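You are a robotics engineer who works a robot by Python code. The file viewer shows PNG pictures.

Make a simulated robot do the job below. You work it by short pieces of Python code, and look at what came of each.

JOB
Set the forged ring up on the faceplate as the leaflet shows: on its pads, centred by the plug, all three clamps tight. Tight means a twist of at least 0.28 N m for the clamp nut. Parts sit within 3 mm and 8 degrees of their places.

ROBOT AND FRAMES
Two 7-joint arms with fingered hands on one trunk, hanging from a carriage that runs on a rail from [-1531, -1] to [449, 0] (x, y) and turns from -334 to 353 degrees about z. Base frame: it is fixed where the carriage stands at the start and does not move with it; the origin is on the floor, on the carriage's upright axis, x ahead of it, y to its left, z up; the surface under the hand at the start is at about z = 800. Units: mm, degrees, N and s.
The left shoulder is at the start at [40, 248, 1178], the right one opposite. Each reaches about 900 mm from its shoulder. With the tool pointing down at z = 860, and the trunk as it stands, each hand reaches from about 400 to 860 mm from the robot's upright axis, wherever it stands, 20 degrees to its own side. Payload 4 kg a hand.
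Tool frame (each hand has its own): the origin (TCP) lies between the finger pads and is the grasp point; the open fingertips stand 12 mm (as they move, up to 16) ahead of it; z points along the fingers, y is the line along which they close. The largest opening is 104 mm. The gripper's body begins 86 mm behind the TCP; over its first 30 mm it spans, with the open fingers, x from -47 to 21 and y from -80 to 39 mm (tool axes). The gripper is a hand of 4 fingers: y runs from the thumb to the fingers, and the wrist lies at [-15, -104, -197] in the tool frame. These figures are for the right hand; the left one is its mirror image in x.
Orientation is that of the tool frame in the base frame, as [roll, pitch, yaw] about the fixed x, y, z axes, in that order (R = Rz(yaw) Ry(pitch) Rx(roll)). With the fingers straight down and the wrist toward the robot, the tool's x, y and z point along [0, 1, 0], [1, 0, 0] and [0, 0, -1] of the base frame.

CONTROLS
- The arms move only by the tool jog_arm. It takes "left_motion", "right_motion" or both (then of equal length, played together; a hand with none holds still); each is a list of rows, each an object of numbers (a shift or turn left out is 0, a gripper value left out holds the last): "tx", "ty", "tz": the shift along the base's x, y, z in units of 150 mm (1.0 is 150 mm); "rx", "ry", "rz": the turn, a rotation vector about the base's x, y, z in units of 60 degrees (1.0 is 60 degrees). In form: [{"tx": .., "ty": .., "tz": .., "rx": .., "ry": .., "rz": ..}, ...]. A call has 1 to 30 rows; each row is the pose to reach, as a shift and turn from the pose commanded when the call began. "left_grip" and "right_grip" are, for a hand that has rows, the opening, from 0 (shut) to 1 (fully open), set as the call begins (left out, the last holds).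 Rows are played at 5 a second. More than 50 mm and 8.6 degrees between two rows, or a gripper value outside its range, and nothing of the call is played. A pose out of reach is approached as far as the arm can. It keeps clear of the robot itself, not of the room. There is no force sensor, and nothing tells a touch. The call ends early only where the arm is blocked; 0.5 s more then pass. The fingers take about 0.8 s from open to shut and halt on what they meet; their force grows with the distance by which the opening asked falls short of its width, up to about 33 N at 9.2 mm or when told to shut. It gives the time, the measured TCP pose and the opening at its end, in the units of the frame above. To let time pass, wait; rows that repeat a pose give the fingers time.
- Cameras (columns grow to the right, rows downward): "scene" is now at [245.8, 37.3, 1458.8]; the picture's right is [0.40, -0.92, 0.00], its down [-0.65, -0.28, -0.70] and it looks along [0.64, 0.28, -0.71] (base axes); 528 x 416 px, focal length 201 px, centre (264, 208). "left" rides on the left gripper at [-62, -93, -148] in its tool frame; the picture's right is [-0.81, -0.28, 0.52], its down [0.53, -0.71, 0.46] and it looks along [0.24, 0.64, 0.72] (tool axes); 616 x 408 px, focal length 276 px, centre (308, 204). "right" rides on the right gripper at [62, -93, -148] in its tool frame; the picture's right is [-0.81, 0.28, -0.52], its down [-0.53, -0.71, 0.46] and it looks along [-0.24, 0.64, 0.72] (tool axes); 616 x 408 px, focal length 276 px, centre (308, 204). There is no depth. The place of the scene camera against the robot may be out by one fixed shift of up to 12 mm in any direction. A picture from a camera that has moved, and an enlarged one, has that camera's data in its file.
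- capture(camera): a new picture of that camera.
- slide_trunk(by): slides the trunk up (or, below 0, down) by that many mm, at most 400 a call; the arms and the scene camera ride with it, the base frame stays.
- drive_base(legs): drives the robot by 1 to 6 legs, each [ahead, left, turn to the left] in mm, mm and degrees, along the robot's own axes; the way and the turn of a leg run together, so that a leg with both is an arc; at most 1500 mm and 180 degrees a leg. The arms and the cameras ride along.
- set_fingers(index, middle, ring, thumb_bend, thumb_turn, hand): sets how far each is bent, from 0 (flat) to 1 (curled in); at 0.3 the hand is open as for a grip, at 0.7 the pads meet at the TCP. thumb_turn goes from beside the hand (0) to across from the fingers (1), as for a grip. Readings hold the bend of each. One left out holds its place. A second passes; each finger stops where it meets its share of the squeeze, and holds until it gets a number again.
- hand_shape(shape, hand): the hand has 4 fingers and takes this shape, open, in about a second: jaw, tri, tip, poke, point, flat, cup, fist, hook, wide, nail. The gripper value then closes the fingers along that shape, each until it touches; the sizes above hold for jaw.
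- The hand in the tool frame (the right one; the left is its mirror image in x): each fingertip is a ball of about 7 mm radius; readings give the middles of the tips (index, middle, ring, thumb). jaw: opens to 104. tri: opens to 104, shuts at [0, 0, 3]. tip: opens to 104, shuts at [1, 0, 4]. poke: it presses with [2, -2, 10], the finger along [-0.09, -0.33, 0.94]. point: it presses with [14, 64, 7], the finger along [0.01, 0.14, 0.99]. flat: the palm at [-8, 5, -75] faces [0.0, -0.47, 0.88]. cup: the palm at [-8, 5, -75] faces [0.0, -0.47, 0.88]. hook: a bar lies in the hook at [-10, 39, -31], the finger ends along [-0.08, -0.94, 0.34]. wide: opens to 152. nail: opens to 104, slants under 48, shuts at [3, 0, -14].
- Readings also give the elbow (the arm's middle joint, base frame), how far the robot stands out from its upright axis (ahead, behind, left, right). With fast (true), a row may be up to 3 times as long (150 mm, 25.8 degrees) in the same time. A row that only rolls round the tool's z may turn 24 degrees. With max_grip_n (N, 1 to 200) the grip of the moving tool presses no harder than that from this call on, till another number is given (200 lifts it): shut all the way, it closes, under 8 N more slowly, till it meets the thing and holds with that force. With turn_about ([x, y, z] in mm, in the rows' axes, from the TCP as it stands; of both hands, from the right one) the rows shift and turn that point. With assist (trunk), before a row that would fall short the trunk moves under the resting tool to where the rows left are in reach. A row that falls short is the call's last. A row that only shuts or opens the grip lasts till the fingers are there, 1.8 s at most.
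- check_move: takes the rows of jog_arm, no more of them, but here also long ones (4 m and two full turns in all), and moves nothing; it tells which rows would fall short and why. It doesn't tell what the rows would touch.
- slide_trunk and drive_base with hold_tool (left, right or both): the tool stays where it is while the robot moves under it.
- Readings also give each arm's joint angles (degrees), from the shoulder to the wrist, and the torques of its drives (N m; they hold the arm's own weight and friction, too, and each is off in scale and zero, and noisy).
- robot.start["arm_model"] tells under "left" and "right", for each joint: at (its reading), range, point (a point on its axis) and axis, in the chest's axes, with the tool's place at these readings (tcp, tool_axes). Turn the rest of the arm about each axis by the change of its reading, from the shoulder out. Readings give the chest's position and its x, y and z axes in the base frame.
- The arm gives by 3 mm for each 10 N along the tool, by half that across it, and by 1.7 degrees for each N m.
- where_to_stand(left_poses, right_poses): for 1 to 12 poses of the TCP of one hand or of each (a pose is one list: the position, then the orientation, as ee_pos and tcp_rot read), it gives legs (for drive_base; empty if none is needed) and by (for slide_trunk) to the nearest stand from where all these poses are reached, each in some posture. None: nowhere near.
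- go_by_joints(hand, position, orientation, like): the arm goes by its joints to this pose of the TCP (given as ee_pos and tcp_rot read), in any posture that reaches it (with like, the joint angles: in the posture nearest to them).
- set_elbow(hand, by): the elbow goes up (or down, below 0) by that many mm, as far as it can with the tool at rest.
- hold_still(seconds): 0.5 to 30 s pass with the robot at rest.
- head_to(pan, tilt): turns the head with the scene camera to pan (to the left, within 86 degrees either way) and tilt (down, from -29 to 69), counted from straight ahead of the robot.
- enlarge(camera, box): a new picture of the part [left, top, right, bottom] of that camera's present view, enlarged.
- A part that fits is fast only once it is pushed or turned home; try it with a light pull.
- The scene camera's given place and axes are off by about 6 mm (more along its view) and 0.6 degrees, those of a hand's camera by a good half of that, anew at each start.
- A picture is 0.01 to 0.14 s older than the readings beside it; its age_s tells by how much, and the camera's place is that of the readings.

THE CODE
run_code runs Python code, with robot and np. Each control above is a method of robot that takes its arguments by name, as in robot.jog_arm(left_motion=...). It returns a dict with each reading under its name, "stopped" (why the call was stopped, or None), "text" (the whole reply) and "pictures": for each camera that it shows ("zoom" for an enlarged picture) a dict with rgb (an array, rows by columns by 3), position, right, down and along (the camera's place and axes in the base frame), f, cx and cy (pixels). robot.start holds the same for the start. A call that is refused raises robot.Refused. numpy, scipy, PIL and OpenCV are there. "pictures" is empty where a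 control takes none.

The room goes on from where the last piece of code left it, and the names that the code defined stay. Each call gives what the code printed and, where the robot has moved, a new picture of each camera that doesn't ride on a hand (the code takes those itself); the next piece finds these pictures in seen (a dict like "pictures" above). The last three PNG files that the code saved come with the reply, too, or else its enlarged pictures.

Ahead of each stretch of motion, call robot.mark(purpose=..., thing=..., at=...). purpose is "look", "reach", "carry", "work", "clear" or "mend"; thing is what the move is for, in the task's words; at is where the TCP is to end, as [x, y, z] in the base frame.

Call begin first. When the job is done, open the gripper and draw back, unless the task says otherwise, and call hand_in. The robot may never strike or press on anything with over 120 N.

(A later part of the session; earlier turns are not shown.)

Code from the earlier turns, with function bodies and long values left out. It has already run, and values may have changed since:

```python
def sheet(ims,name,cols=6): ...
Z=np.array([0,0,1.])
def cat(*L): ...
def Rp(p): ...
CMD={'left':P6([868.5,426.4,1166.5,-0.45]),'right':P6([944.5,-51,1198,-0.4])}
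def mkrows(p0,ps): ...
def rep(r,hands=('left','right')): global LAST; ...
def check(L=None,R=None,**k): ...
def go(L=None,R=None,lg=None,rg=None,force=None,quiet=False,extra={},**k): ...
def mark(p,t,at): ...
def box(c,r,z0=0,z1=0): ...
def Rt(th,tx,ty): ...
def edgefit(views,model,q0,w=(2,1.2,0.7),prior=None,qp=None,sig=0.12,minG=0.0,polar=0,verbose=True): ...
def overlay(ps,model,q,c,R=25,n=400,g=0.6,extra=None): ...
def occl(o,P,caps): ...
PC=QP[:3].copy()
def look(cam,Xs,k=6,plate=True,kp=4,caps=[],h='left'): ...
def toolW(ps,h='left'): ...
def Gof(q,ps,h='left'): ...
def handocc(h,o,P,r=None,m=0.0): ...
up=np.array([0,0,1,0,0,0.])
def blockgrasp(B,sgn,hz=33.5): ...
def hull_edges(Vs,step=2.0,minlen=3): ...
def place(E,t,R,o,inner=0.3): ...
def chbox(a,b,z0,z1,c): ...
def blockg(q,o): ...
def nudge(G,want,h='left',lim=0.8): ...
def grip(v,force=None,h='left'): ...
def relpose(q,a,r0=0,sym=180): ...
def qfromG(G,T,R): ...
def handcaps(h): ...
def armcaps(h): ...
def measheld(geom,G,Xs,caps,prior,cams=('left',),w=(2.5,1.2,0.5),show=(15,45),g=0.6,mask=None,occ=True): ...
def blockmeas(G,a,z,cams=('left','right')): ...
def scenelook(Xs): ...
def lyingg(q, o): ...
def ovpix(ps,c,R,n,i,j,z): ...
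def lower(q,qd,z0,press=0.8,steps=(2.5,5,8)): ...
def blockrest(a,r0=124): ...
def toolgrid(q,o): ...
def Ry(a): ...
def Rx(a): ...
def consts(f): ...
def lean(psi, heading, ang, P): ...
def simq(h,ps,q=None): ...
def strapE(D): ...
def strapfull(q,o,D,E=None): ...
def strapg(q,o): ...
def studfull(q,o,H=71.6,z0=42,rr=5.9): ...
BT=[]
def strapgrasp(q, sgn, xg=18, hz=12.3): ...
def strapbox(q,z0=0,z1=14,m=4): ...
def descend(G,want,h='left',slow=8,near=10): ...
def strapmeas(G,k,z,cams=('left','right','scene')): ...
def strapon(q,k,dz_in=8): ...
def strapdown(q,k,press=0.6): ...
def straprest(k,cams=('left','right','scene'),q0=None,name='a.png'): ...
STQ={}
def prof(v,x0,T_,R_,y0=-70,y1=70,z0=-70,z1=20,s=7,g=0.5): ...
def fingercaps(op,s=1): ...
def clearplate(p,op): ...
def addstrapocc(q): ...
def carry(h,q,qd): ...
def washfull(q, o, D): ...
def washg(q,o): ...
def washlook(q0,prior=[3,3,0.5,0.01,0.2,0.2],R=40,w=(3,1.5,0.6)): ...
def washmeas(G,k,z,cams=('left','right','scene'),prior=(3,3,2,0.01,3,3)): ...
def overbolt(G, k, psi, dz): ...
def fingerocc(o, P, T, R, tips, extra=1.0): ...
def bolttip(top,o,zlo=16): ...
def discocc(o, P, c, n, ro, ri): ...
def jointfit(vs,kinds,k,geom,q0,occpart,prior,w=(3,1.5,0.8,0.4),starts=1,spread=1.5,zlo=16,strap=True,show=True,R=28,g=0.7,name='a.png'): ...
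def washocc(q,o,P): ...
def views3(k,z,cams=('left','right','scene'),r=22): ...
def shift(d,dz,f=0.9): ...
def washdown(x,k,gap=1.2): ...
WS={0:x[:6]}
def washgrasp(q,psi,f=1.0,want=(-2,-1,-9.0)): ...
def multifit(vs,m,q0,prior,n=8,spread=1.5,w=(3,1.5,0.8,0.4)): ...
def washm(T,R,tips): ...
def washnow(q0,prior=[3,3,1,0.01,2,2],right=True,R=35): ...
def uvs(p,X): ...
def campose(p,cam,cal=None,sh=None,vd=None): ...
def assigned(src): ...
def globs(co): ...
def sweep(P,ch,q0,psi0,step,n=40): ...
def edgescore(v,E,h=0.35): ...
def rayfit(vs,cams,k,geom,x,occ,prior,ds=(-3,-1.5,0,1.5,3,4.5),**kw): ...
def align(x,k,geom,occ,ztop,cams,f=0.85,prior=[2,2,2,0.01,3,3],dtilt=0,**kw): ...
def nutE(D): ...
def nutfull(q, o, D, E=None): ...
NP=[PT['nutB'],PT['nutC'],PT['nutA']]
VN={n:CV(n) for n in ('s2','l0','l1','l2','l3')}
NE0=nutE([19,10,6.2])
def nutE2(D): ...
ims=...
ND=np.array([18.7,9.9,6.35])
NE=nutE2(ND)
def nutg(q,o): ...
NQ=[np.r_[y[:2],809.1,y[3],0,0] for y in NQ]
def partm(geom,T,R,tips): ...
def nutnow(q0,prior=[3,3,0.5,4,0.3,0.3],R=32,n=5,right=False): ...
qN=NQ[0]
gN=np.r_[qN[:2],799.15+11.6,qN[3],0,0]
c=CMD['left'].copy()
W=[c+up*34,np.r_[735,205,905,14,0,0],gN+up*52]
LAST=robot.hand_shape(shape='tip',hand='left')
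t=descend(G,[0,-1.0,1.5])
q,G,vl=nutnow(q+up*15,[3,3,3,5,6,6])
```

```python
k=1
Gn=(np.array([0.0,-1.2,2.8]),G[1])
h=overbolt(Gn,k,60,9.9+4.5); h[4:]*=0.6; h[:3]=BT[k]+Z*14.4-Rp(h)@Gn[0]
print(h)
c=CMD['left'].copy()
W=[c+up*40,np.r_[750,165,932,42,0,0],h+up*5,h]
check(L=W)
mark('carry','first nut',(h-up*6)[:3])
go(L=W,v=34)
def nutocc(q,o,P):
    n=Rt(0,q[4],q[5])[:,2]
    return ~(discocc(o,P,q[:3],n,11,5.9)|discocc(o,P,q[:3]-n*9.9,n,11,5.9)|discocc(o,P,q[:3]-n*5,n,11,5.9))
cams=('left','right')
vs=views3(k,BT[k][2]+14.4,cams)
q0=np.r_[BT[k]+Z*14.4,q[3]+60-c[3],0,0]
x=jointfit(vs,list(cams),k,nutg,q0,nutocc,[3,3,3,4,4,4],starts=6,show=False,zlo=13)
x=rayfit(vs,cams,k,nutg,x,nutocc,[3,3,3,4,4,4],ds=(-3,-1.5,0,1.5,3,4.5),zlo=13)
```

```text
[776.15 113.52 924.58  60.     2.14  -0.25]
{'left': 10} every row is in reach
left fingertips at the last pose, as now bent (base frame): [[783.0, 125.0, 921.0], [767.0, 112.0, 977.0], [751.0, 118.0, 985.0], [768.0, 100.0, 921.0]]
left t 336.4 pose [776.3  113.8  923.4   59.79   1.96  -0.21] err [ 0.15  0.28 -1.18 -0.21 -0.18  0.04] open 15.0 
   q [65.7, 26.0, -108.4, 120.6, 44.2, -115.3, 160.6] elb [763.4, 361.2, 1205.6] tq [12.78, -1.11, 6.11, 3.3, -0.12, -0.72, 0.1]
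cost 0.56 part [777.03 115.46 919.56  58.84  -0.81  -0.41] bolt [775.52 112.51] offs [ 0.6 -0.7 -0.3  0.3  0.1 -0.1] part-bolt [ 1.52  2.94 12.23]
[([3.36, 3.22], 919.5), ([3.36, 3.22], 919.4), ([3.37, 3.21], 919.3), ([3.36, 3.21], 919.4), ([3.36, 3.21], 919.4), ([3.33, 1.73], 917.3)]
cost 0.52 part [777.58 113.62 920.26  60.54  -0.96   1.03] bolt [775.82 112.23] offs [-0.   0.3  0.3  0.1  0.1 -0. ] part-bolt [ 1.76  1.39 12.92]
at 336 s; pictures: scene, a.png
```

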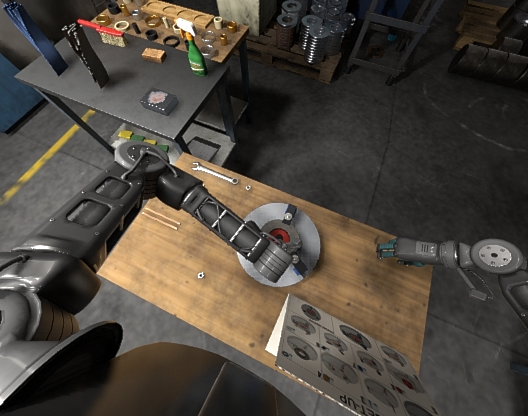

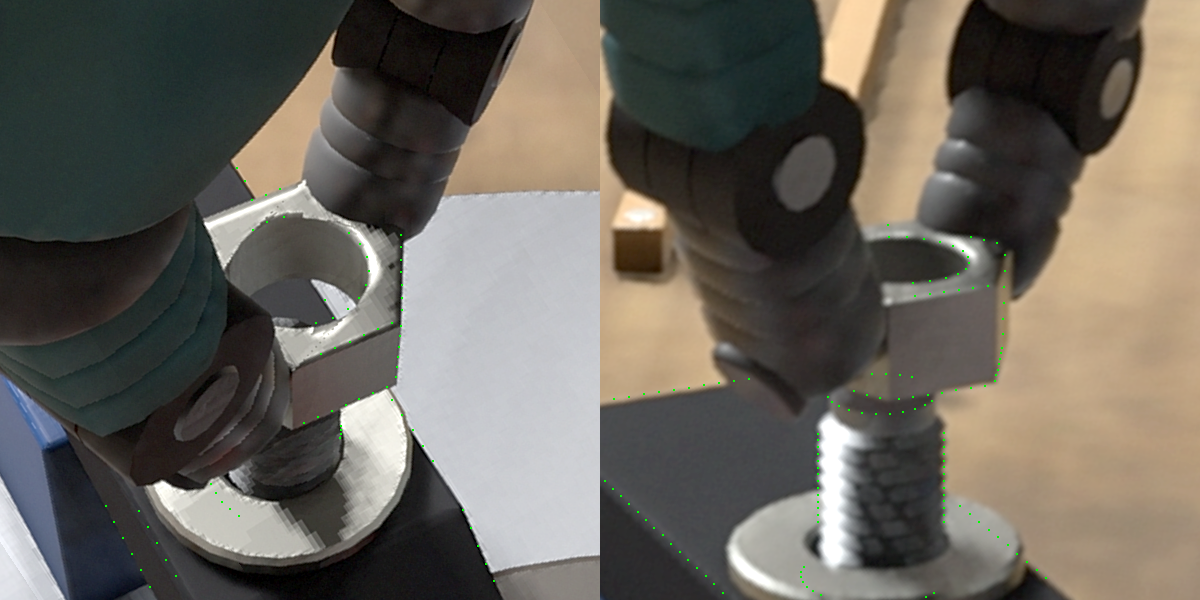

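```python
def jointfit(vs,kinds,k,geom,q0,occpart,prior,w=(3,1.5,0.8,0.4),starts=1,spread=1.5,zlo=13,strap=True,show=True,R=28,g=0.7,name='a.png',xb=None):
    T,Rr=toolW(vs[kinds.index('left')]) if 'left' in kinds else (CMD['left'][:3],Rp(CMD['left']))
    tips=LAST['left_fingertips']
    O=[v[0]['position'] for v in vs]; n=len(vs)
    def model(x,o):
        i=int(np.argmin([np.linalg.norm(np.array(p)-o) for p in O])); d=x[8+3*i:11+3*i]
        top=np.r_[x[6:8],BT[k][2]]; wq=np.r_[x[-2:],PC[2]+57,0,0,0]
        A=geom(x[:6],o); B=bolttip(top,o,zlo); shaft=[(top-Z*15,top-Z*5,6.6)]
        Wm=washg(wq,o); far=np.linalg.norm(Wm[0][:,:2]-wq[:2],axis=1)>10
        S=strapg(STQ[k],o)
        L=[(A[0],A[1],A[2],A[3]&(occl(o,A[0],[(top-Z*5.5,top-Z*5,5.6)]) if x[2]<top[2] else True)),
           (B[0],B[1],B[2],B[3]&occpart(x[:6],o,B[0])&~((B[0][:,2]<x[2])&(B[0][:,2]>x[2]-10.3))),
           (Wm[0],Wm[1],Wm[2],Wm[3]&far&occpart(x[:6],o,Wm[0])&occl(o,Wm[0],shaft)),
           (S[0],S[1],S[2],S[3]&occpart(x[:6],o,S[0])&occl(o,S[0],shaft)&~discocc(o,S[0],wq[:3],Z*1.,14.2,0)&~discocc(o,S[0],wq[:3]-Z*2.8,Z*1.,14.2,0))]
        P,Tn,N,use=cat(*L)
        key=(i,)+tuple(np.round(x[:3]/0.7).astype(int))+(round(x[3]/5),)
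        if key not in cache:
            cache[key]=fingerocc(o,P,T,Rr,tips)&(handocc('left',o,P) if kinds[i]!='right' else True)
        return P+d,Tn,N,use&cache[key]
    cache={}
    po={'left':1.5,'right':0.25,'scene':0.5}
    pr=np.r_[prior,0.7,0.7,np.repeat([po[c] for c in kinds],3),0.7,0.7]
    x0=np.r_[q0,BT[k][:2],np.zeros(3*n),WS[k][:2]]
    best=None
    for s in range(starts):
        xs=x0.copy() if xb is None else np.r_[q0,xb[6:]]
        if s: xs[:3]+=np.random.randn(3)*spread
        x=edgefit(vs,model,xs,w=w,prior=pr,qp=x0,verbose=False)
        sc=-np.sum([np.log(edgescore(v,model(x,np.array(v[0]['position'])))) for v in vs])
        if best is None or sc<best[0]: best=(sc,x,edgefit.cost,edgefit.sd.copy())
    x=best[1]; jointfit.score=best[0]
    print('score %.2f cost %.2f part'%(best[0],best[2]),x[:6].round(2),'bolt',x[6:8].round(2),'offs',x[8:-2].round(1),'part-bolt',(x[:3]-np.r_[x[6:8],BT[k][2]]).round(2),'sd',best[3][:3].round(2))
    if show: sheet([overlay(v,model,x,np.r_[x[:2],0.5*(x[2]+PC[2]+56)],R,600,g) for v in vs],name)
    return x
import io,contextlib
def nutfit(vs,cams,k,q0,prior=[3,3,3,5,3,3],ds=(-1.5,0,1.5),starts=4,spread=1.2,**kw):
    out=[]
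    with contextlib.redirect_stdout(io.StringIO()):
        y=jointfit(vs,list(cams),k,nutg,q0,nutocc,prior,starts=starts,spread=spread,show=False); out.append((jointfit.score,y))
        o=np.array(vs[0][0]['position']); r_=y[:3]-o; r_/=np.linalg.norm(r_)
        for d_ in ds:
            qq=y[:6].copy(); qq[:3]+=r_*d_
            y2=jointfit(vs,list(cams),k,nutg,qq,nutocc,prior,w=(1.4,0.8,0.4),show=False,xb=y); out.append((jointfit.score,y2))
    out.sort(key=lambda a:a[0]); y=out[0][1]
    print([(round(float(a),2),(b[:3]-np.r_[b[6:8],BT[k][2]]).round(1).tolist()) for a,b in out])
    return jointfit(vs,list(cams),k,nutg,y[:6],nutocc,prior,w=(0.5,0.35),xb=y,**kw)
x=nutfit(vs,cams,k,x[:6])
```

```text
[(-2.14, [1.6, 2.3, 12.5]), (-2.14, [1.6, 2.4, 12.6]), (-2.14, [1.6, 2.3, 12.6]), (-2.13, [1.6, 2.3, 12.6])]
score -2.13 cost 0.53 part [777.08 115.04 919.91  59.02  -1.17  -0.18] bolt [775.48 112.81] offs [ 0.5 -0.6 -0.2  0.4 -0.  -0.3] part-bolt [ 1.6   2.23 12.57] sd [0.08 0.26 0.19]
at 336 s; pictures: a.png
```

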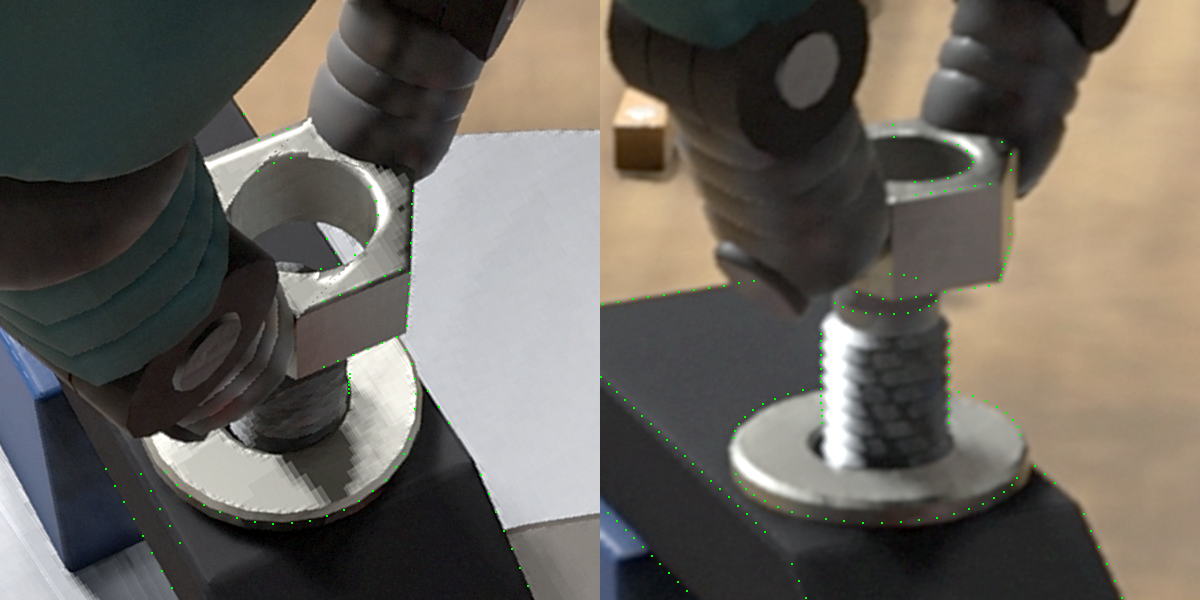

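```python
def nutalign(x,k,ztop,cams,f=0.9):
    t=shift(x[6:8]-x[:2],BT[k][2]+ztop-x[2],f); c=CMD['left'].copy()
    m1=t.copy(); m1[2]=c[2]+0.4*(t[2]-c[2])
    go(L=np.array([m1,t]))
    vs=views3(k,BT[k][2]+ztop,cams); nutalign.vs=vs
    return nutfit(vs,cams,k,np.r_[x[6:8],BT[k][2]+ztop,x[3:6]],[2,2,2,3,2,2])
x=nutalign(x,k,11.0,cams)
```

```text
left t 337.3 pose [775.   112.9  923.    59.79   1.96  -0.21] err [ 0.29  1.38 -0.01 -0.21 -0.18  0.04] open 15.0 
   q [66.3, 25.4, -109.1, 120.5, 44.9, -115.0, 161.4] elb [761.8, 357.3, 1210.4] tq [12.72, -1.01, 6.46, 3.67, -0.17, -0.79, 0.13]
[(-2.12, [0.0, -0.4, 11.7]), (-2.12, [0.0, -0.4, 11.7]), (-2.11, [0.0, -0.4, 11.7]), (-2.11, [0.1, -0.5, 11.8])]
score -2.11 cost 0.53 part [775.51 112.86 919.13  58.69  -0.36   0.19] bolt [775.46 113.39] offs [-0.2 -0.2 -1.1  0.4 -0.  -0.3] part-bolt [ 0.05 -0.53 11.79] sd [0.08 0.25 0.18]
at 337 s; pictures: scene, a.png
```

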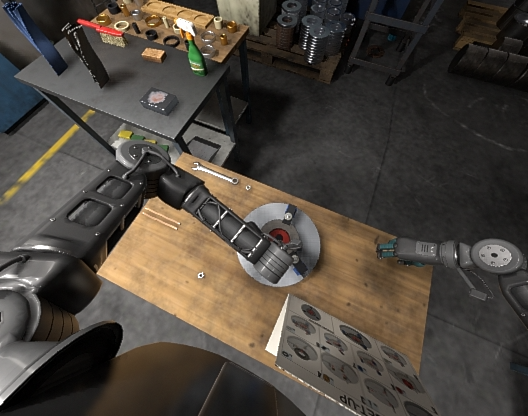

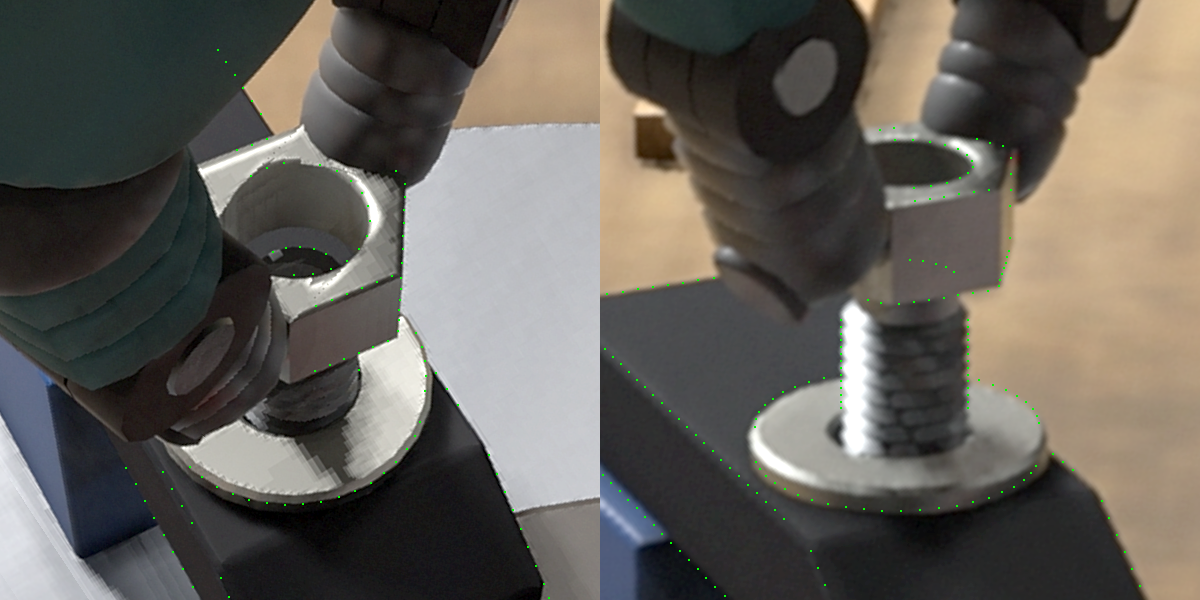

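```python
c=CMD['left'].copy()
go(L=np.array([c-up*z for z in (1.3,2.8,4.2,5.5)]))
vs=views3(k,x[2]-5,cams)
x=nutfit(vs,cams,k,np.r_[x[6:8],x[2]-5,x[3:6]],[2,2,2,3,2,2])
T_,R_=toolW(vs[0]); print('in tool',R_.T@(x[:3]+x[8:11]-T_),LAST['left_fingertips'])
```

```text
left t 338.5 pose [774.2  113.1  917.5   59.89   2.08  -0.4 ] err [-0.51  1.58 -0.01 -0.11 -0.06 -0.15] open 15.0 
   q [65.9, 25.4, -109.5, 119.8, 44.3, -114.5, 161.3] elb [762.2, 358.7, 1205.3] tq [12.95, -0.73, 6.04, 3.65, -0.25, -0.64, 0.07]
[(-2.11, [0.0, 0.8, 6.4]), (-2.08, [0.1, 0.6, 6.4]), (-2.07, [0.1, 0.4, 6.6]), (-2.07, [0.1, 0.5, 6.5])]
score -2.11 cost 0.62 part [775.56 113.38 913.76  59.41   0.14   0.88] bolt [775.55 112.63] offs [ 0.4 -0.7 -0.   0.5 -0.1 -0.4] part-bolt [0.01 0.75 6.42] sd [0.08 0.27 0.2 ]
in tool [ 0.01 -0.95  3.32] [[-0.2, 13.1, 4.3], [8.8, -3.1, -59.3], [25.2, -5.0, -65.0], [0.2, -15.2, 2.5]]
at 338 s; pictures: scene, a.png
```

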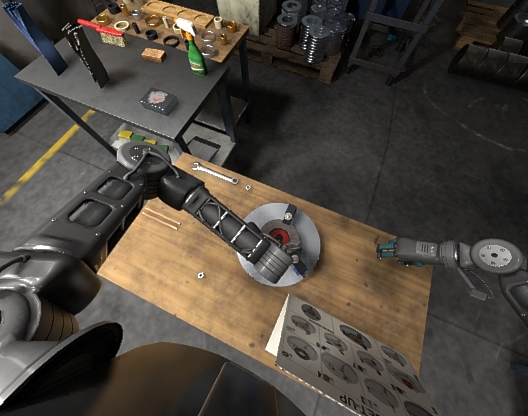

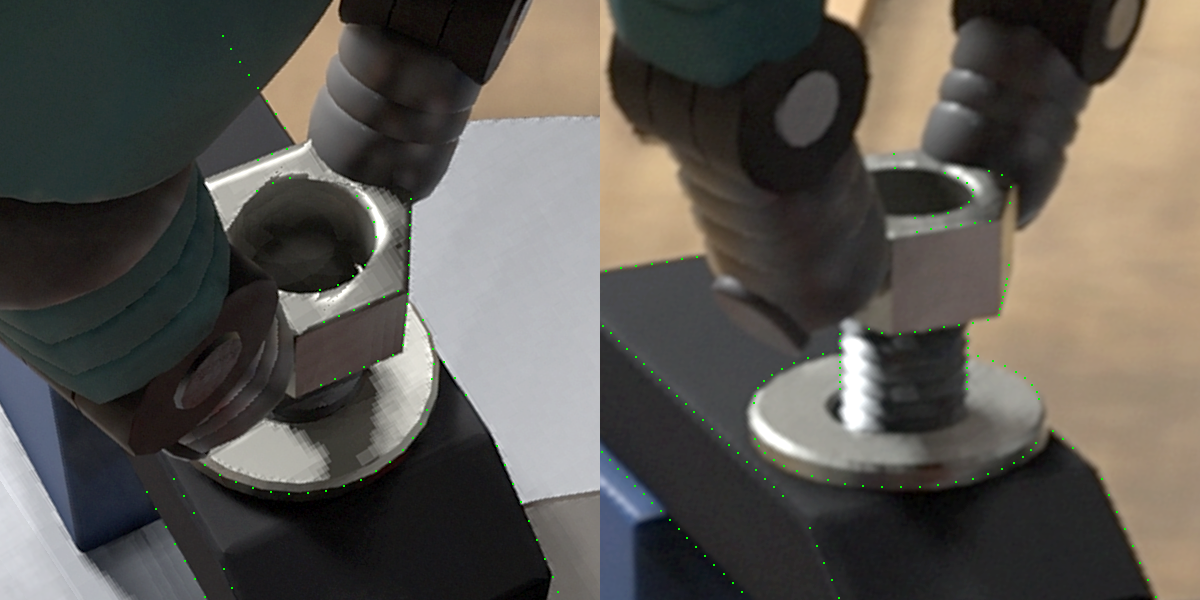

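```python
def turnrows(p0,Gp,dpsi,dz,step=15,ease=True,level=False,dxy=(0,0),pre=0.0):
    A=p0[:3]+Rp(p0)@Gp
    n=int(np.ceil(abs(dpsi)/step))+(1 if ease else 0)
    wts=np.ones(n)
    if ease: wts[0]=0.5; wts[-1]=0.5
    fs=np.cumsum(wts)/wts.sum(); out=[]
    for f in fs:
        a=np.radians(dpsi*f); ca,sa=np.cos(a),np.sin(a)
        tl=np.array([ca*p0[4]-sa*p0[5],sa*p0[4]+ca*p0[5]])*((1-min(1,2*f)) if level else 1)
        p=np.r_[0,0,0,p0[3]+dpsi*f,tl]
        p[:3]=A+np.r_[np.array(dxy)*f,dz*f-pre*min(1,4*f)]-Rp(p)@Gp; out.append(p)
    return np.array(out)
Gp=np.array([0,-1.0,8.0])
rows=turnrows(CMD['left'],Gp,-300,-1.5,15)
check(L=rows)
print(np.c_[rows,simq('left',rows)].round(0)[::2])
```

```text
{'left': 21} every row is in reach
left fingertips at the last pose, as now bent (base frame): [[768.0, 123.0, 912.0], [771.0, 104.0, 975.0], [757.0, 93.0, 981.0], [782.0, 98.0, 912.0]]
[[ 775.  111.  917.   52.    2.   -1.   76.   26. -110.  128.   50. -115.  158.    0.  775.  364. 1197.]
 [ 775.  111.  917.   22.    2.   -2.   85.   30. -122.  137.   35. -100.  138.    0.  773.  390. 1242.]
 [ 775.  111.  917.   -8.    1.   -2.   97.   37. -136.  143.   19.  -77.  118.    0.  755.  427. 1292.]
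 [ 775.  110.  917.  -38.   -1.   -2.  108.   44. -147.  142.    9.  -48.   98.    0.  725.  461. 1332.]
 [ 774.  110.  917.  -68.   -2.   -2.  110.   50. -147.  136.   27.  -20.   53.    0.  698.  487. 1334.]
 [ 774.  110.  917.  -98.   -2.   -1.  106.   50. -139.  126.  112.  -21.  -53.    0.  703.  485. 1320.]
 [ 774.  110.  917. -128.   -2.    1.   97.   46. -126.  116.  126.  -46.  -86.    0.  725.  466. 1292.]
 [ 774.  111.  916. -158.   -2.    2.   94.   37. -123.  108.  128.  -64. -107.    0.  758.  422. 1286.]
 [ 774.  111.  916. -188.   -1.    2.   94.   27. -122.  104.  124.  -78. -125.    0.  783.  373. 1288.]
 [ 774.  111.  916. -218.    1.    2.   95.   19. -123.  104.  115.  -87. -142.    0.  798.  329. 1295.]
 [ 774.  112.  916. -240.    1.    2.   97.   14. -124.  108.  107.  -91. -153.    0.  803.  304. 1302.]]
at 338 s; pictures: scene
```

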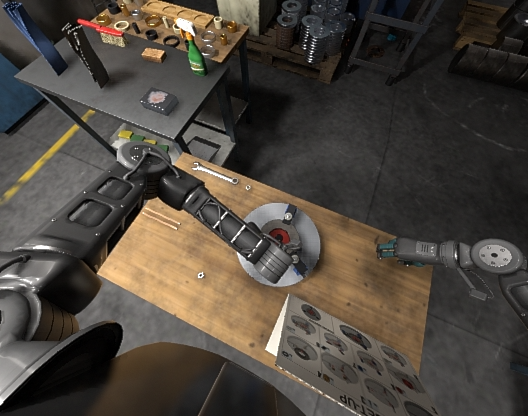

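```python
mark('work','first nut',(CMD['left']-up*13)[:3])
rows=turnrows(CMD['left'],Gp,-60,-0.3,8.4,pre=1.5,level=True)
go(L=rows)
def nutmeas(k,x,dth,dz,cams=('left','right'),prior=[2,2,2,6,2,2],**kw):
    vs=views3(k,x[2]+dz,cams); nutmeas.vs=vs
    y=nutfit(vs,cams,k,np.r_[BT[k][:2],x[2]+dz,x[3]+dth,0,0],prior,**kw)
    T_,R_=toolW(vs[0]); print('in tool',(R_.T@(y[:3]+y[8:11]-T_)).round(2),'dth',round((y[3]-CMD['left'][3]+30)%60-30,1),LAST['left_fingertips'])
    return y
x=nutmeas(k,x,-60,-1)
```

```text
left t 340.7 pose [774.  110.9 913.9   0.1   0.1  -0.2] err [-1.25 -0.05 -1.78  0.1   0.1  -0.2 ] open 15.0 
   q [78.0, 39.7, -127.9, 134.3, 13.1, -81.6, 117.4] elb [742.6, 435.5, 1271.4] tq [12.76, 0.9, 5.11, 3.56, -0.6, -0.35, 0.12]
[(-1.99, [-0.6, -0.7, 3.9]), (-1.99, [-0.6, -0.7, 3.9]), (-1.99, [-0.6, -0.7, 3.9]), (-1.98, [-0.6, -0.7, 3.8])]
score -1.99 cost 0.40 part [774.44 111.87 911.18   0.82   0.53   1.71] bolt [775.07 112.56] offs [ 0.6 -0.  -0.5  0.2  0.  -0.1] part-bolt [-0.63 -0.7   3.84] sd [0.11 0.09 0.12]
in tool [-0.16 -1.31  3.26] dth 0.8 [[-0.2, 13.1, 4.3], [8.8, -3.1, -59.3], [25.2, -5.0, -65.0], [0.2, -15.2, 2.5]]
at 341 s; pictures: scene, a.png
```

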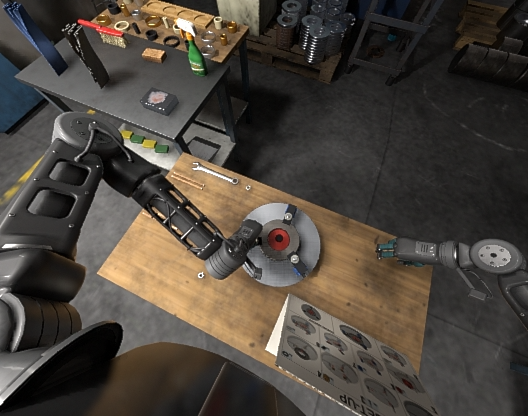

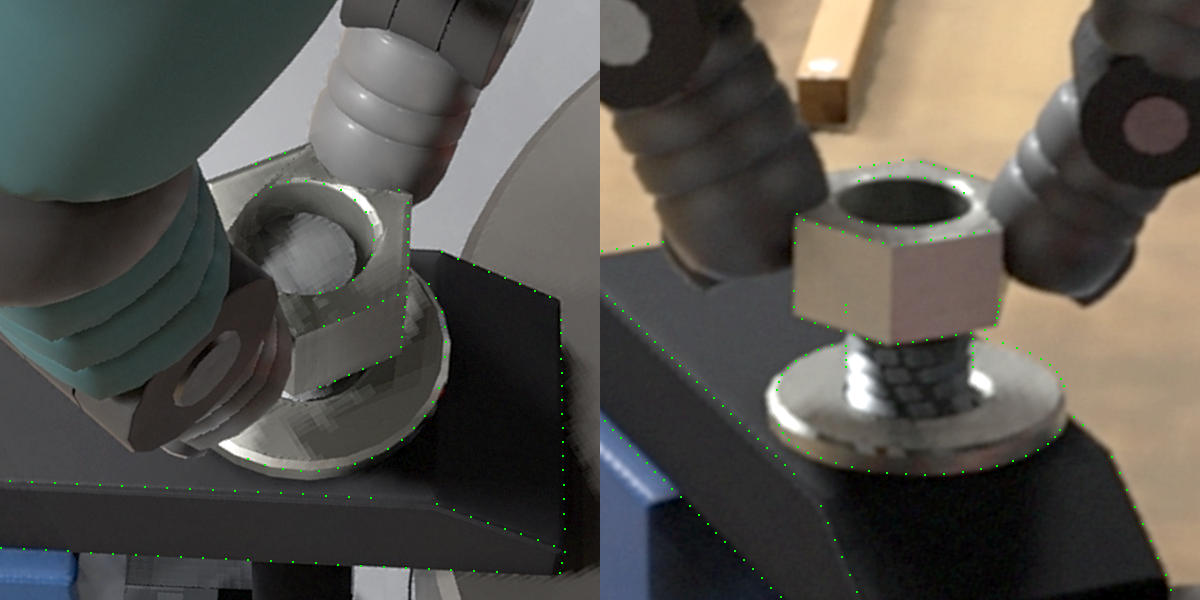

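```python
c=CMD['left'].copy(); t=shift((0.8,0.6),0,1)
go(L=np.array([t-up*z for z in (1.0,2.0,3.0)]))
x=nutmeas(k,x,0,-2)
```

```text
left t 341.7 pose [775.6 112.3 913.1   0.3   0.   -0.2] err [-0.45  0.75  0.42  0.3   0.   -0.2 ] open 15.0 
   q [77.8, 39.6, -127.9, 133.9, 12.9, -81.5, 117.6] elb [741.0, 434.4, 1265.3] tq [11.86, 0.1, 5.69, 3.92, -0.56, -0.22, 0.09]
[(-1.95, [-0.2, -0.5, 1.8]), (-1.95, [-0.2, -0.6, 1.9]), (-1.95, [-0.2, -0.5, 1.9]), (-1.95, [-0.1, -0.5, 1.9])]
score -1.96 cost 0.41 part [775.53 112.08 909.18   1.18   0.68   1.7 ] bolt [775.7  112.61] offs [ 0.6 -0.  -0.5  0.3  0.1 -0.1] part-bolt [-0.17 -0.53  1.85] sd [0.11 0.09 0.12]
in tool [-0.15 -1.26  3.31] dth 1.2 [[-0.2, 13.1, 4.3], [8.8, -3.1, -59.3], [25.2, -5.0, -65.0], [0.2, -15.2, 2.5]]
at 342 s; pictures: scene, a.png
```

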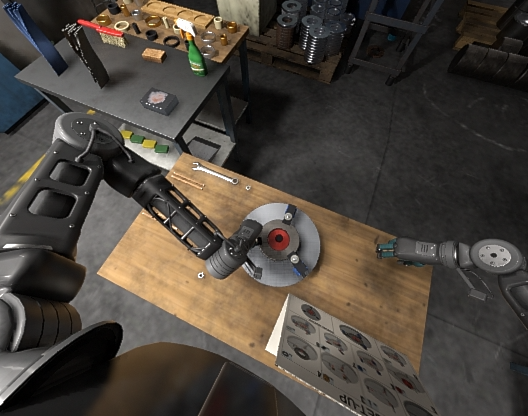

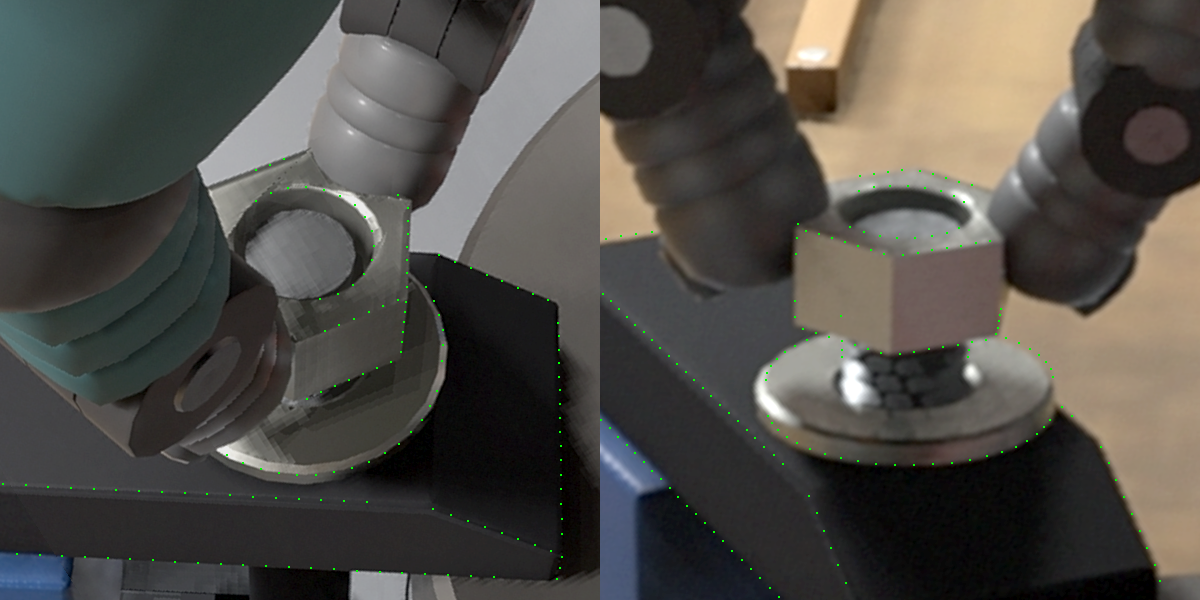

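```python
t=CMD['left'].copy()
go(L=np.array([t-up*z for z in (1.2,2.4,3.5,4.5)]))
x=nutmeas(k,x,0,-3)
```

```text
left t 342.7 pose [776.4 111.7 909.4   0.2   0.   -0.2] err [ 0.35  0.15  1.22  0.2   0.   -0.2 ] open 15.5 
   q [73.9, 41.2, -124.7, 133.3, 11.3, -81.8, 114.7] elb [731.3, 440.9, 1253.9] tq [10.68, 1.04, 4.71, 3.3, -0.31, -0.08, 0.03]
[(-1.97, [0.3, -1.4, 0.7]), (-1.97, [0.3, -1.4, 0.7]), (-1.96, [0.4, -1.4, 0.8]), (-1.95, [0.4, -1.4, 0.8])]
score -1.98 cost 0.41 part [775.89 111.17 908.09   2.16   1.44   1.23] bolt [775.57 112.59] offs [ 0.5 -0.1 -0.3  0.3  0.1 -0.1] part-bolt [ 0.33 -1.42  0.75] sd [0.11 0.09 0.12]
in tool [-0.53 -1.57  2.18] dth 2.2 [[-0.6, 13.4, 4.1], [8.8, -3.1, -59.3], [24.7, -3.8, -65.4], [-0.8, -15.5, 3.0]]
at 343 s; pictures: scene, a.png
```

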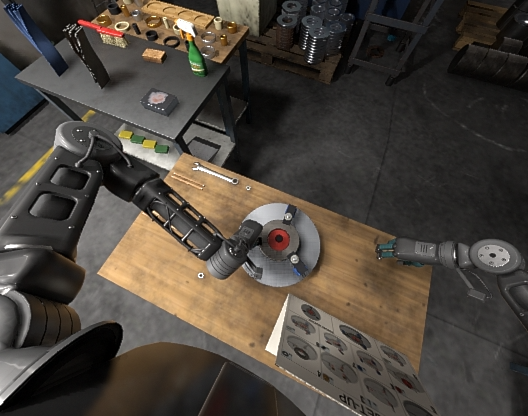

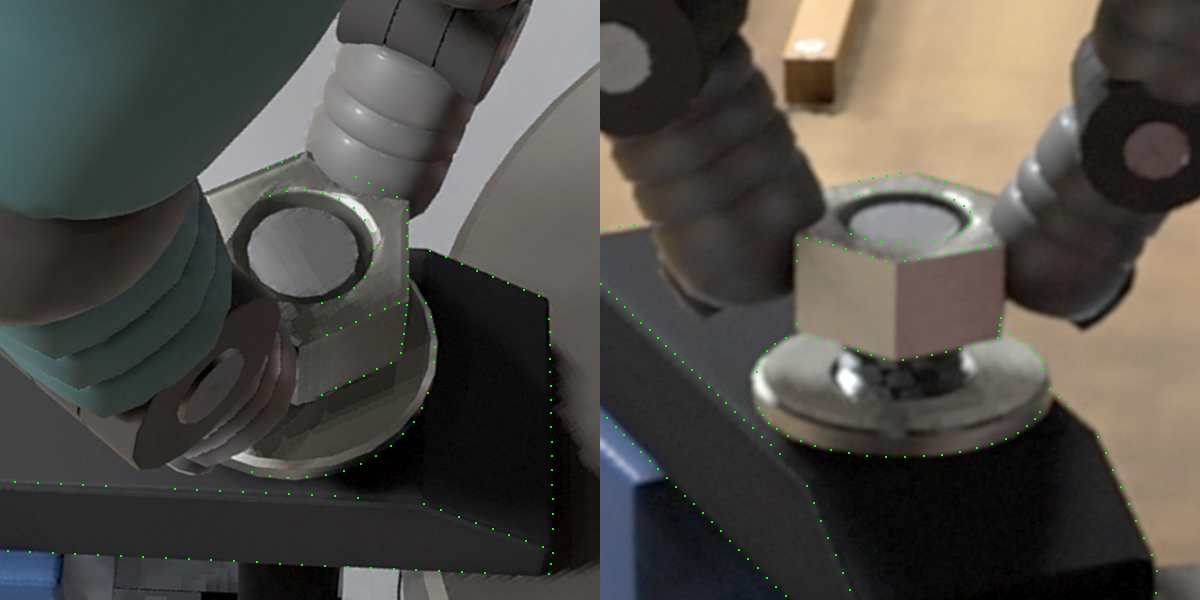

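```python
LAST=robot.set_elbow(hand='left',by=-140); rep(LAST,('left',)); print(LAST['stopped'])
Gp=np.array([-0.3,-1.3,7.0])
rows=turnrows(CMD['left'],Gp,-240,-0.6,13,level=True,dxy=(0,0.5))
check(L=rows)
chest=np.array(LAST['chest position'])
print(np.c_[rows,simq('left',rows)].round(0)[::2])
```

```text
left t 344.7 pose [775.9 111.9 909.1  -0.3  -0.1   0. ] err [-0.15  0.35  0.92 -0.3  -0.1   0.  ] open 15.5 
   q [19.6, 47.5, -71.2, 133.6, -3.4, -84.0, 78.0] elb [575.5, 467.2, 1119.9] tq [5.44, 3.59, 2.9, 5.16, -0.19, 0.08, 0.0]
None
{'left': 20} every row is in reach
left fingertips at the last pose, as now bent (base frame): [[768.0, 124.0, 903.0], [769.0, 106.0, 966.0], [754.0, 97.0, 972.0], [782.0, 99.0, 905.0]]
[[ 776.  111.  908.   -6.    0.   -0.   21.   49.  -72.  134.   -1.  -79.   74.    0.  574.  476. 1128.]
 [ 776.  111.  908.  -32.    0.   -0.   28.   58.  -75.  133.   11.  -58.   53.    0.  581.  506. 1170.]
 [ 776.  110.  908.  -57.    0.   -0.   39.   61.  -82.  129.   35.  -42.   21.    0.  599.  519. 1203.]
 [ 775.  110.  908.  -82.    0.   -0.   48.   60.  -87.  123.   68.  -39.  -23.    0.  624.  514. 1218.]
 [ 775.  110.  908. -107.   -0.    0.   51.   55.  -86.  115.   90.  -51.  -59.    0.  650.  496. 1212.]
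 [ 774.  110.  908. -133.   -0.    0.   55.   48.  -87.  108.   98.  -67.  -82.    0.  680.  467. 1204.]
 [ 774.  111.  908. -158.   -0.    0.   58.   40.  -89.  102.   99.  -81. -100.    0.  711.  433. 1201.]
 [ 773.  111.  908. -183.    0.    0.   62.   33.  -93.   99.   97.  -92. -117.    0.  736.  399. 1204.]
 [ 773.  112.  908. -208.    0.    0.   65.   27.  -99.   99.   91. -100. -133.    0.  755.  370. 1211.]
 [ 774.  113.  908. -234.    0.    0.   69.   23. -105.  102.   84. -105. -149.    0.  768.  348. 1222.]]
at 345 s; pictures: scene
```

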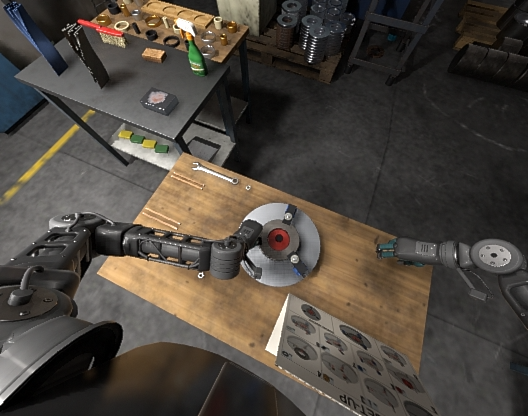

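```python
try:
    go(L=rows)
except robot.Refused as e:
    print('refused',e)
else:
    x=nutmeas(k,x,-240,-1.2)
```

```text
left t 349.1 pose [ 773.6   112.3   909.1  -240.1    -0.05    0.09] err [-0.24 -0.43  1.52 -0.1  -0.05  0.09] open 15.4 
   q [74.0, 21.4, -111.0, 103.4, 85.5, -101.2, -152.2] elb [783.4, 337.2, 1245.0] tq [15.09, -0.35, 6.1, 1.75, 0.02, -0.44, -0.07]
[(-2.05, [0.2, -1.1, -0.3]), (-2.05, [-0.3, 0.3, -0.3]), (-2.04, [-0.3, 0.3, -0.4]), (-2.04, [-0.3, 0.3, -0.3])]
score -2.04 cost 0.59 part [ 775.41  113.08  906.98 -237.43   -1.19   -3.28] bolt [775.19 114.19] offs [ 0.2  0.8 -0.5  0.2  0.1  0. ] part-bolt [ 0.23 -1.1  -0.36] sd [0.11 0.13 0.15]
in tool [-0.06 -0.9   2.29] dth 2.6 [[-0.6, 13.4, 4.1], [8.8, -3.1, -59.3], [24.7, -3.8, -65.4], [0.5, -15.7, 1.7]]
at 349 s; pictures: scene, a.png
```

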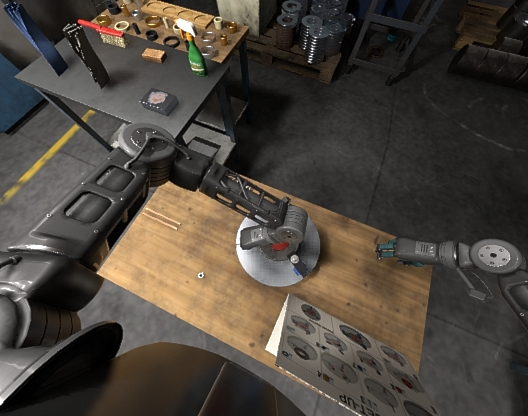

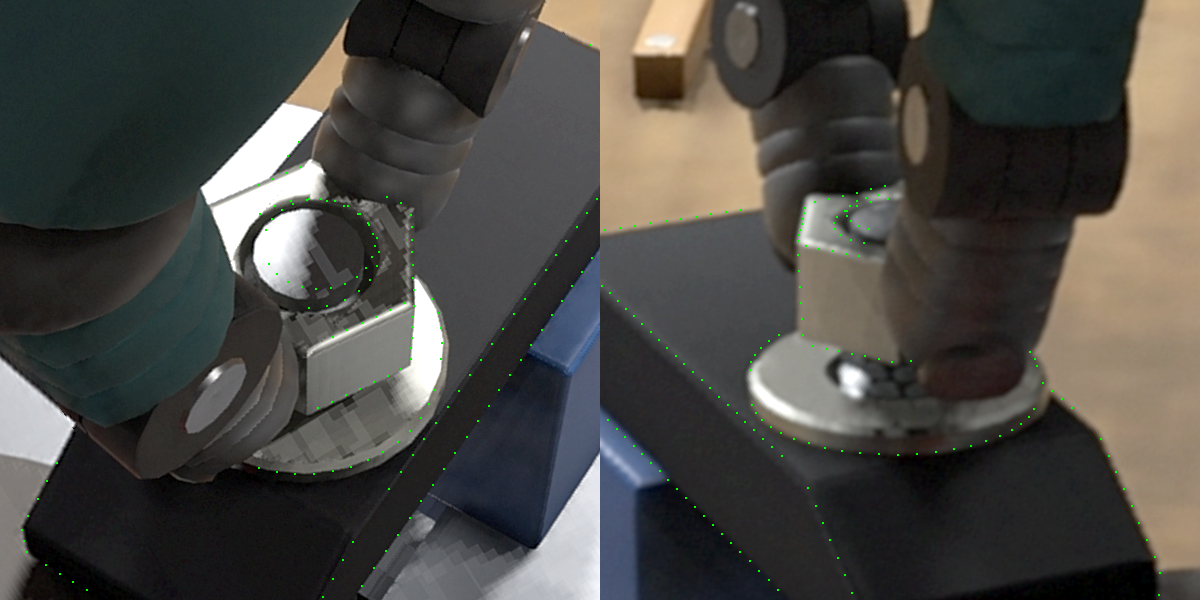

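```python
AX={1:np.array([774.4,111.9])}
GP=np.array([0,-1.0,0])
def nutpose(k,psi,z):
    p=np.r_[0,0,0,psi,0,0]; p[:3]=np.r_[AX[k],z]-Rp(p)@GP; return p
def swing(k,psi1,z1,step=20,hold=1,zrise=0.0):
    c=CMD['left'].copy(); A0=c[:3]+Rp(c)@GP; dpsi=psi1-c[3]
    n=int(np.ceil(abs(dpsi)/step))+1; w=np.ones(n); w[0]=w[-1]=0.5; fs=np.cumsum(w)/w.sum()
    out=[c.copy() for i in range(hold)]
    for f in fs:
        p=np.r_[0,0,0,c[3]+dpsi*f,c[4:]*(1-f)]
        p[:3]=A0+(np.r_[AX[k],z1]-A0)*f+Z*zrise*np.sin(np.pi*f)-Rp(p)@GP; out.append(p)
    return np.array(out)
psi0=x[3]+240; print(psi0)
rows=swing(k,psi0,x[2]+2.0,zrise=1.0)
check(L=rows)
go(L=rows,lg=31/104)
x=nutmeas(k,x,240,0)
```

```text
2.567622790980181
{'left': 15} every row is in reach
left fingertips at the last pose, as now bent (base frame): [[789.0, 111.0, 905.0], [772.0, 120.0, 968.0], [770.0, 137.0, 974.0], [760.0, 111.0, 907.0]]
left t 353.4 pose [776.1  111.7  908.7    2.5    0.01  -0.3 ] err [ 0.7  -0.24 -0.28 -0.07  0.01 -0.3 ] open 32.9 
   q [12.8, 44.8, -64.9, 133.4, -6.4, -85.6, 75.5] elb [552.6, 452.0, 1102.6] tq [7.07, 2.57, 3.66, 6.31, -0.66, 0.14, -0.03]
[(-2.21, [0.1, 0.0, -0.5]), (-2.2, [0.1, 0.0, -0.5]), (-2.2, [0.1, 0.0, -0.5]), (-2.2, [0.1, 0.0, -0.5])]
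score -2.20 cost 0.39 part [775.06 112.84 906.81   1.78   0.25  -0.89] bolt [774.98 112.81] offs [ 0.3  0.3 -0.3  0.1  0.1  0. ] part-bolt [ 0.08  0.03 -0.53] sd [0.08 0.09 0.1 ]
in tool [ 0.71 -1.84  2.43] dth -0.8 [[0.1, 22.8, 4.3], [9.2, -4.5, -47.0], [25.2, -6.7, -56.2], [-0.1, -23.2, 2.4]]
at 353 s; pictures: scene, a.png
```

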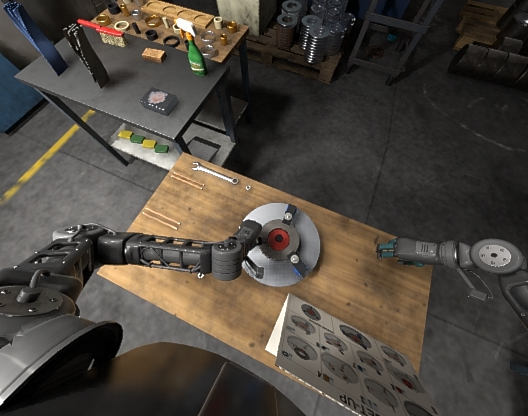

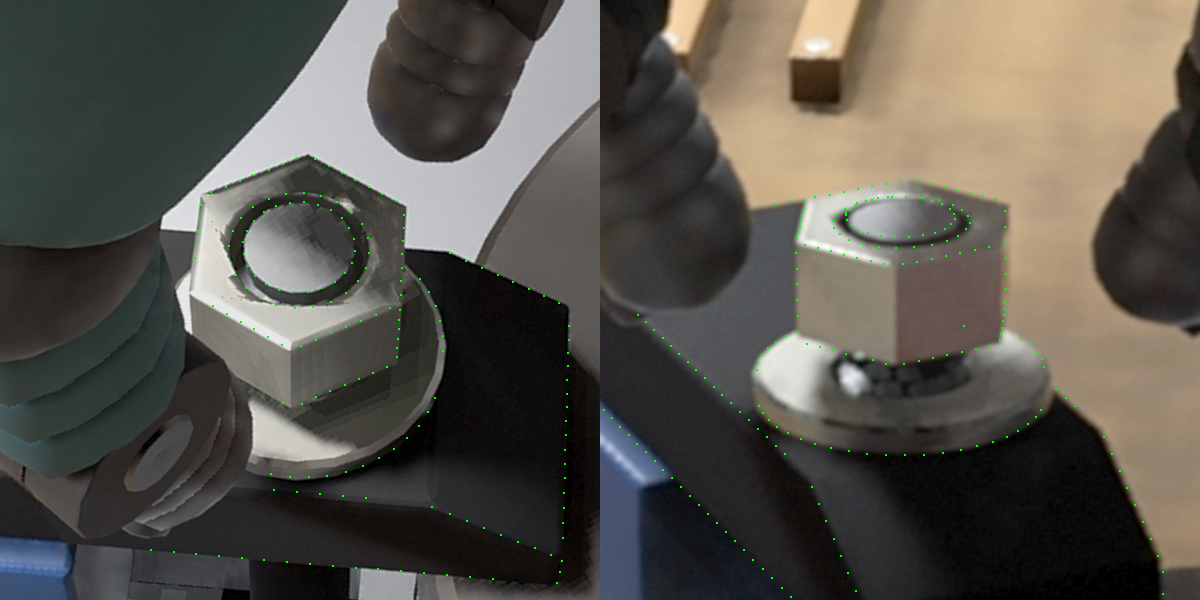

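```python
def stroke(k,psi1,dz_extra=0.0,step=15,pitch=1.75):
    c=CMD['left'].copy(); dpsi=psi1-c[3]
    A0=c[:3]+Rp(c)@GP
    rows=swing(k,psi1,A0[2]+dpsi/360*pitch+dz_extra,step,hold=0)
    r=robot.check_move(left_motion=mkrows(c,rows))
    if 'every row is in reach' not in r['text']: print(r['text']); raise RuntimeError('reach')
    go(L=rows)
def nextstart(th,hi): return hi-((hi-th)%60)
grip(0,8)
p0=CMD['left'][3]; stroke(k,-260,-0.4)
x=nutmeas(k,x,-260-p0,-1.3,name='b.png')
ps0=nextstart(x[3],43); print('next',ps0)
rows=swing(k,ps0,x[2]+1.7,zrise=1.0); check(L=rows)
```

```text
left t 354.9 pose [776.   112.   908.4    2.5    0.21  -0.19] err [ 0.6   0.06 -0.58 -0.07  0.21 -0.19] open 15.8 
   q [12.8, 44.8, -64.9, 133.3, -6.4, -85.7, 75.4] elb [552.6, 452.0, 1102.6] tq [6.08, 3.31, 3.85, 6.75, -0.58, 0.24, -0.01]
[[-1.4, 13.0, 4.1], [8.8, -4.0, -52.0], [25.4, -7.3, -59.8], [-0.3, -16.2, 2.9]]
left t 359.1 pose [ 775.4   113.6   907.   -260.2    -0.02    0.1 ] err [ 1.17  0.72 -0.31 -0.2  -0.02  0.1 ] open 16.6 
   q [79.3, 18.3, -118.3, 108.2, 79.3, -99.5, -163.8] elb [793.3, 320.0, 1268.0] tq [14.97, -0.71, 6.05, 1.55, -0.06, -0.45, 0.05]
[(-1.99, [-0.1, -0.2, -1.1]), (-1.99, [-0.1, -0.2, -1.1]), (-1.98, [-0.1, -0.2, -1.1]), (-1.98, [-0.1, -0.2, -1.2])]
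score -1.98 cost 0.46 part [ 775.12  112.76  906.2  -257.96   -0.76   -4.46] bolt [775.23 112.93] offs [ 1.5  0.4 -0.6  0.4  0.  -0. ] part-bolt [-0.11 -0.17 -1.14] sd [0.13 0.22 0.2 ]
in tool [ 0.5  -2.53  0.67] dth 2.0 [[-0.6, 11.7, 3.6], [9.8, -1.8, -57.5], [26.8, -4.0, -66.0], [-0.8, -15.8, 3.2]]
next 42.04387754298915
{'left': 18} every row is in reach
left fingertips at the last pose, as now bent (base frame): [[785.0, 120.0, 904.0], [768.0, 118.0, 966.0], [755.0, 129.0, 974.0], [764.0, 101.0, 905.0]]
at 359 s; pictures: scene, b.png
```

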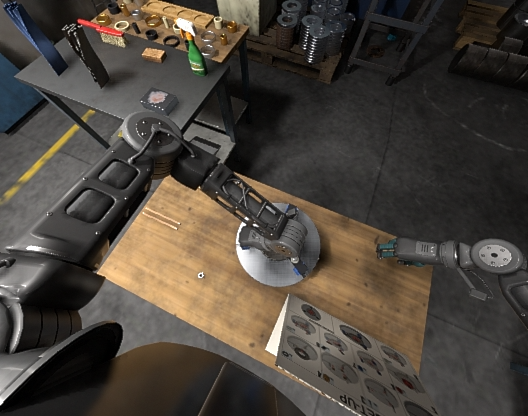

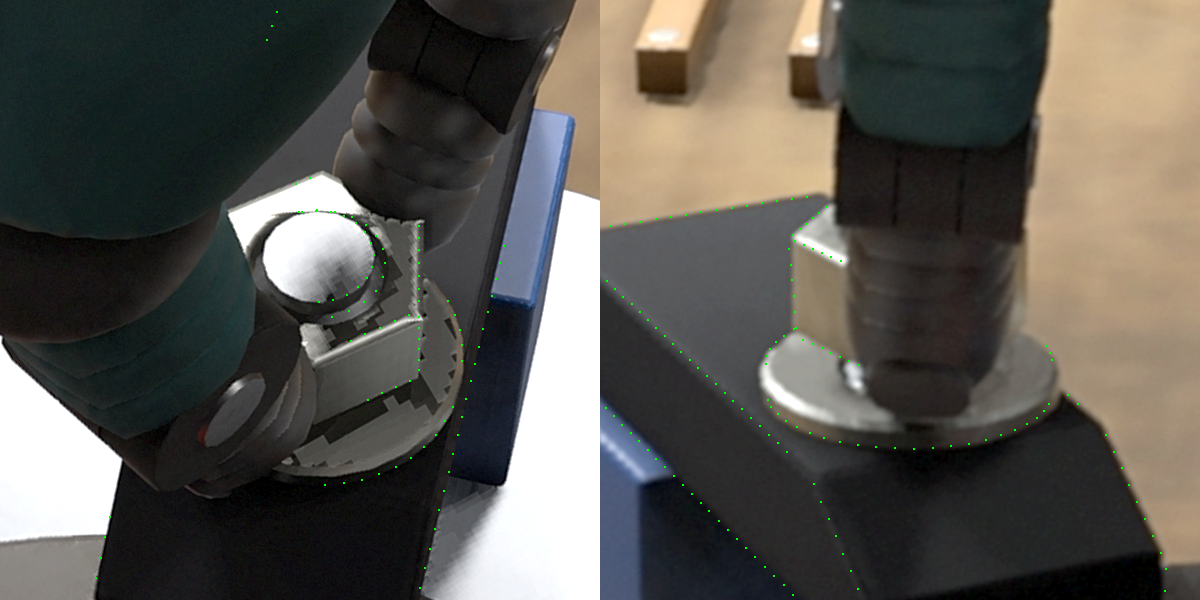

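```python
x[2]=905.55; x[3]=-259.5
go(L=swing(k,40.5,x[2]+1.5,zrise=1.0),lg=31/104)
x=nutmeas(k,x,300,0)
```

```text
left t 364.0 pose [775.2  112.7  907.8   40.7   -0.35   0.1 ] err [ 0.04  0.15  0.75  0.2  -0.35  0.1 ] open 33.8 
   q [11.3, 29.2, -62.8, 125.4, -13.6, -112.7, 99.4] elb [561.2, 386.3, 1053.4] tq [7.55, -0.13, 2.63, 6.29, -0.53, -0.15, -0.01]
[(-1.82, [-0.0, -0.2, -1.5]), (-1.81, [-0.0, -0.2, -1.4]), (-1.81, [-0.0, -0.2, -1.5]), (-1.81, [-0.0, -0.2, -1.5])]
score -1.82 cost 0.46 part [775.34 111.64 905.94  42.6   -0.01   0.16] bolt [775.39 111.89] offs [-0.4  1.1  0.5  0.2  0.1  0.1] part-bolt [-0.05 -0.24 -1.4 ] sd [0.07 0.15 0.12]
in tool [ 0.05 -2.15  0.1 ] dth 2.1 [[-1.3, 23.0, 4.4], [8.1, -3.8, -48.3], [25.1, -6.8, -55.4], [0.2, -24.5, 3.0]]
at 364 s; pictures: scene, a.png
```

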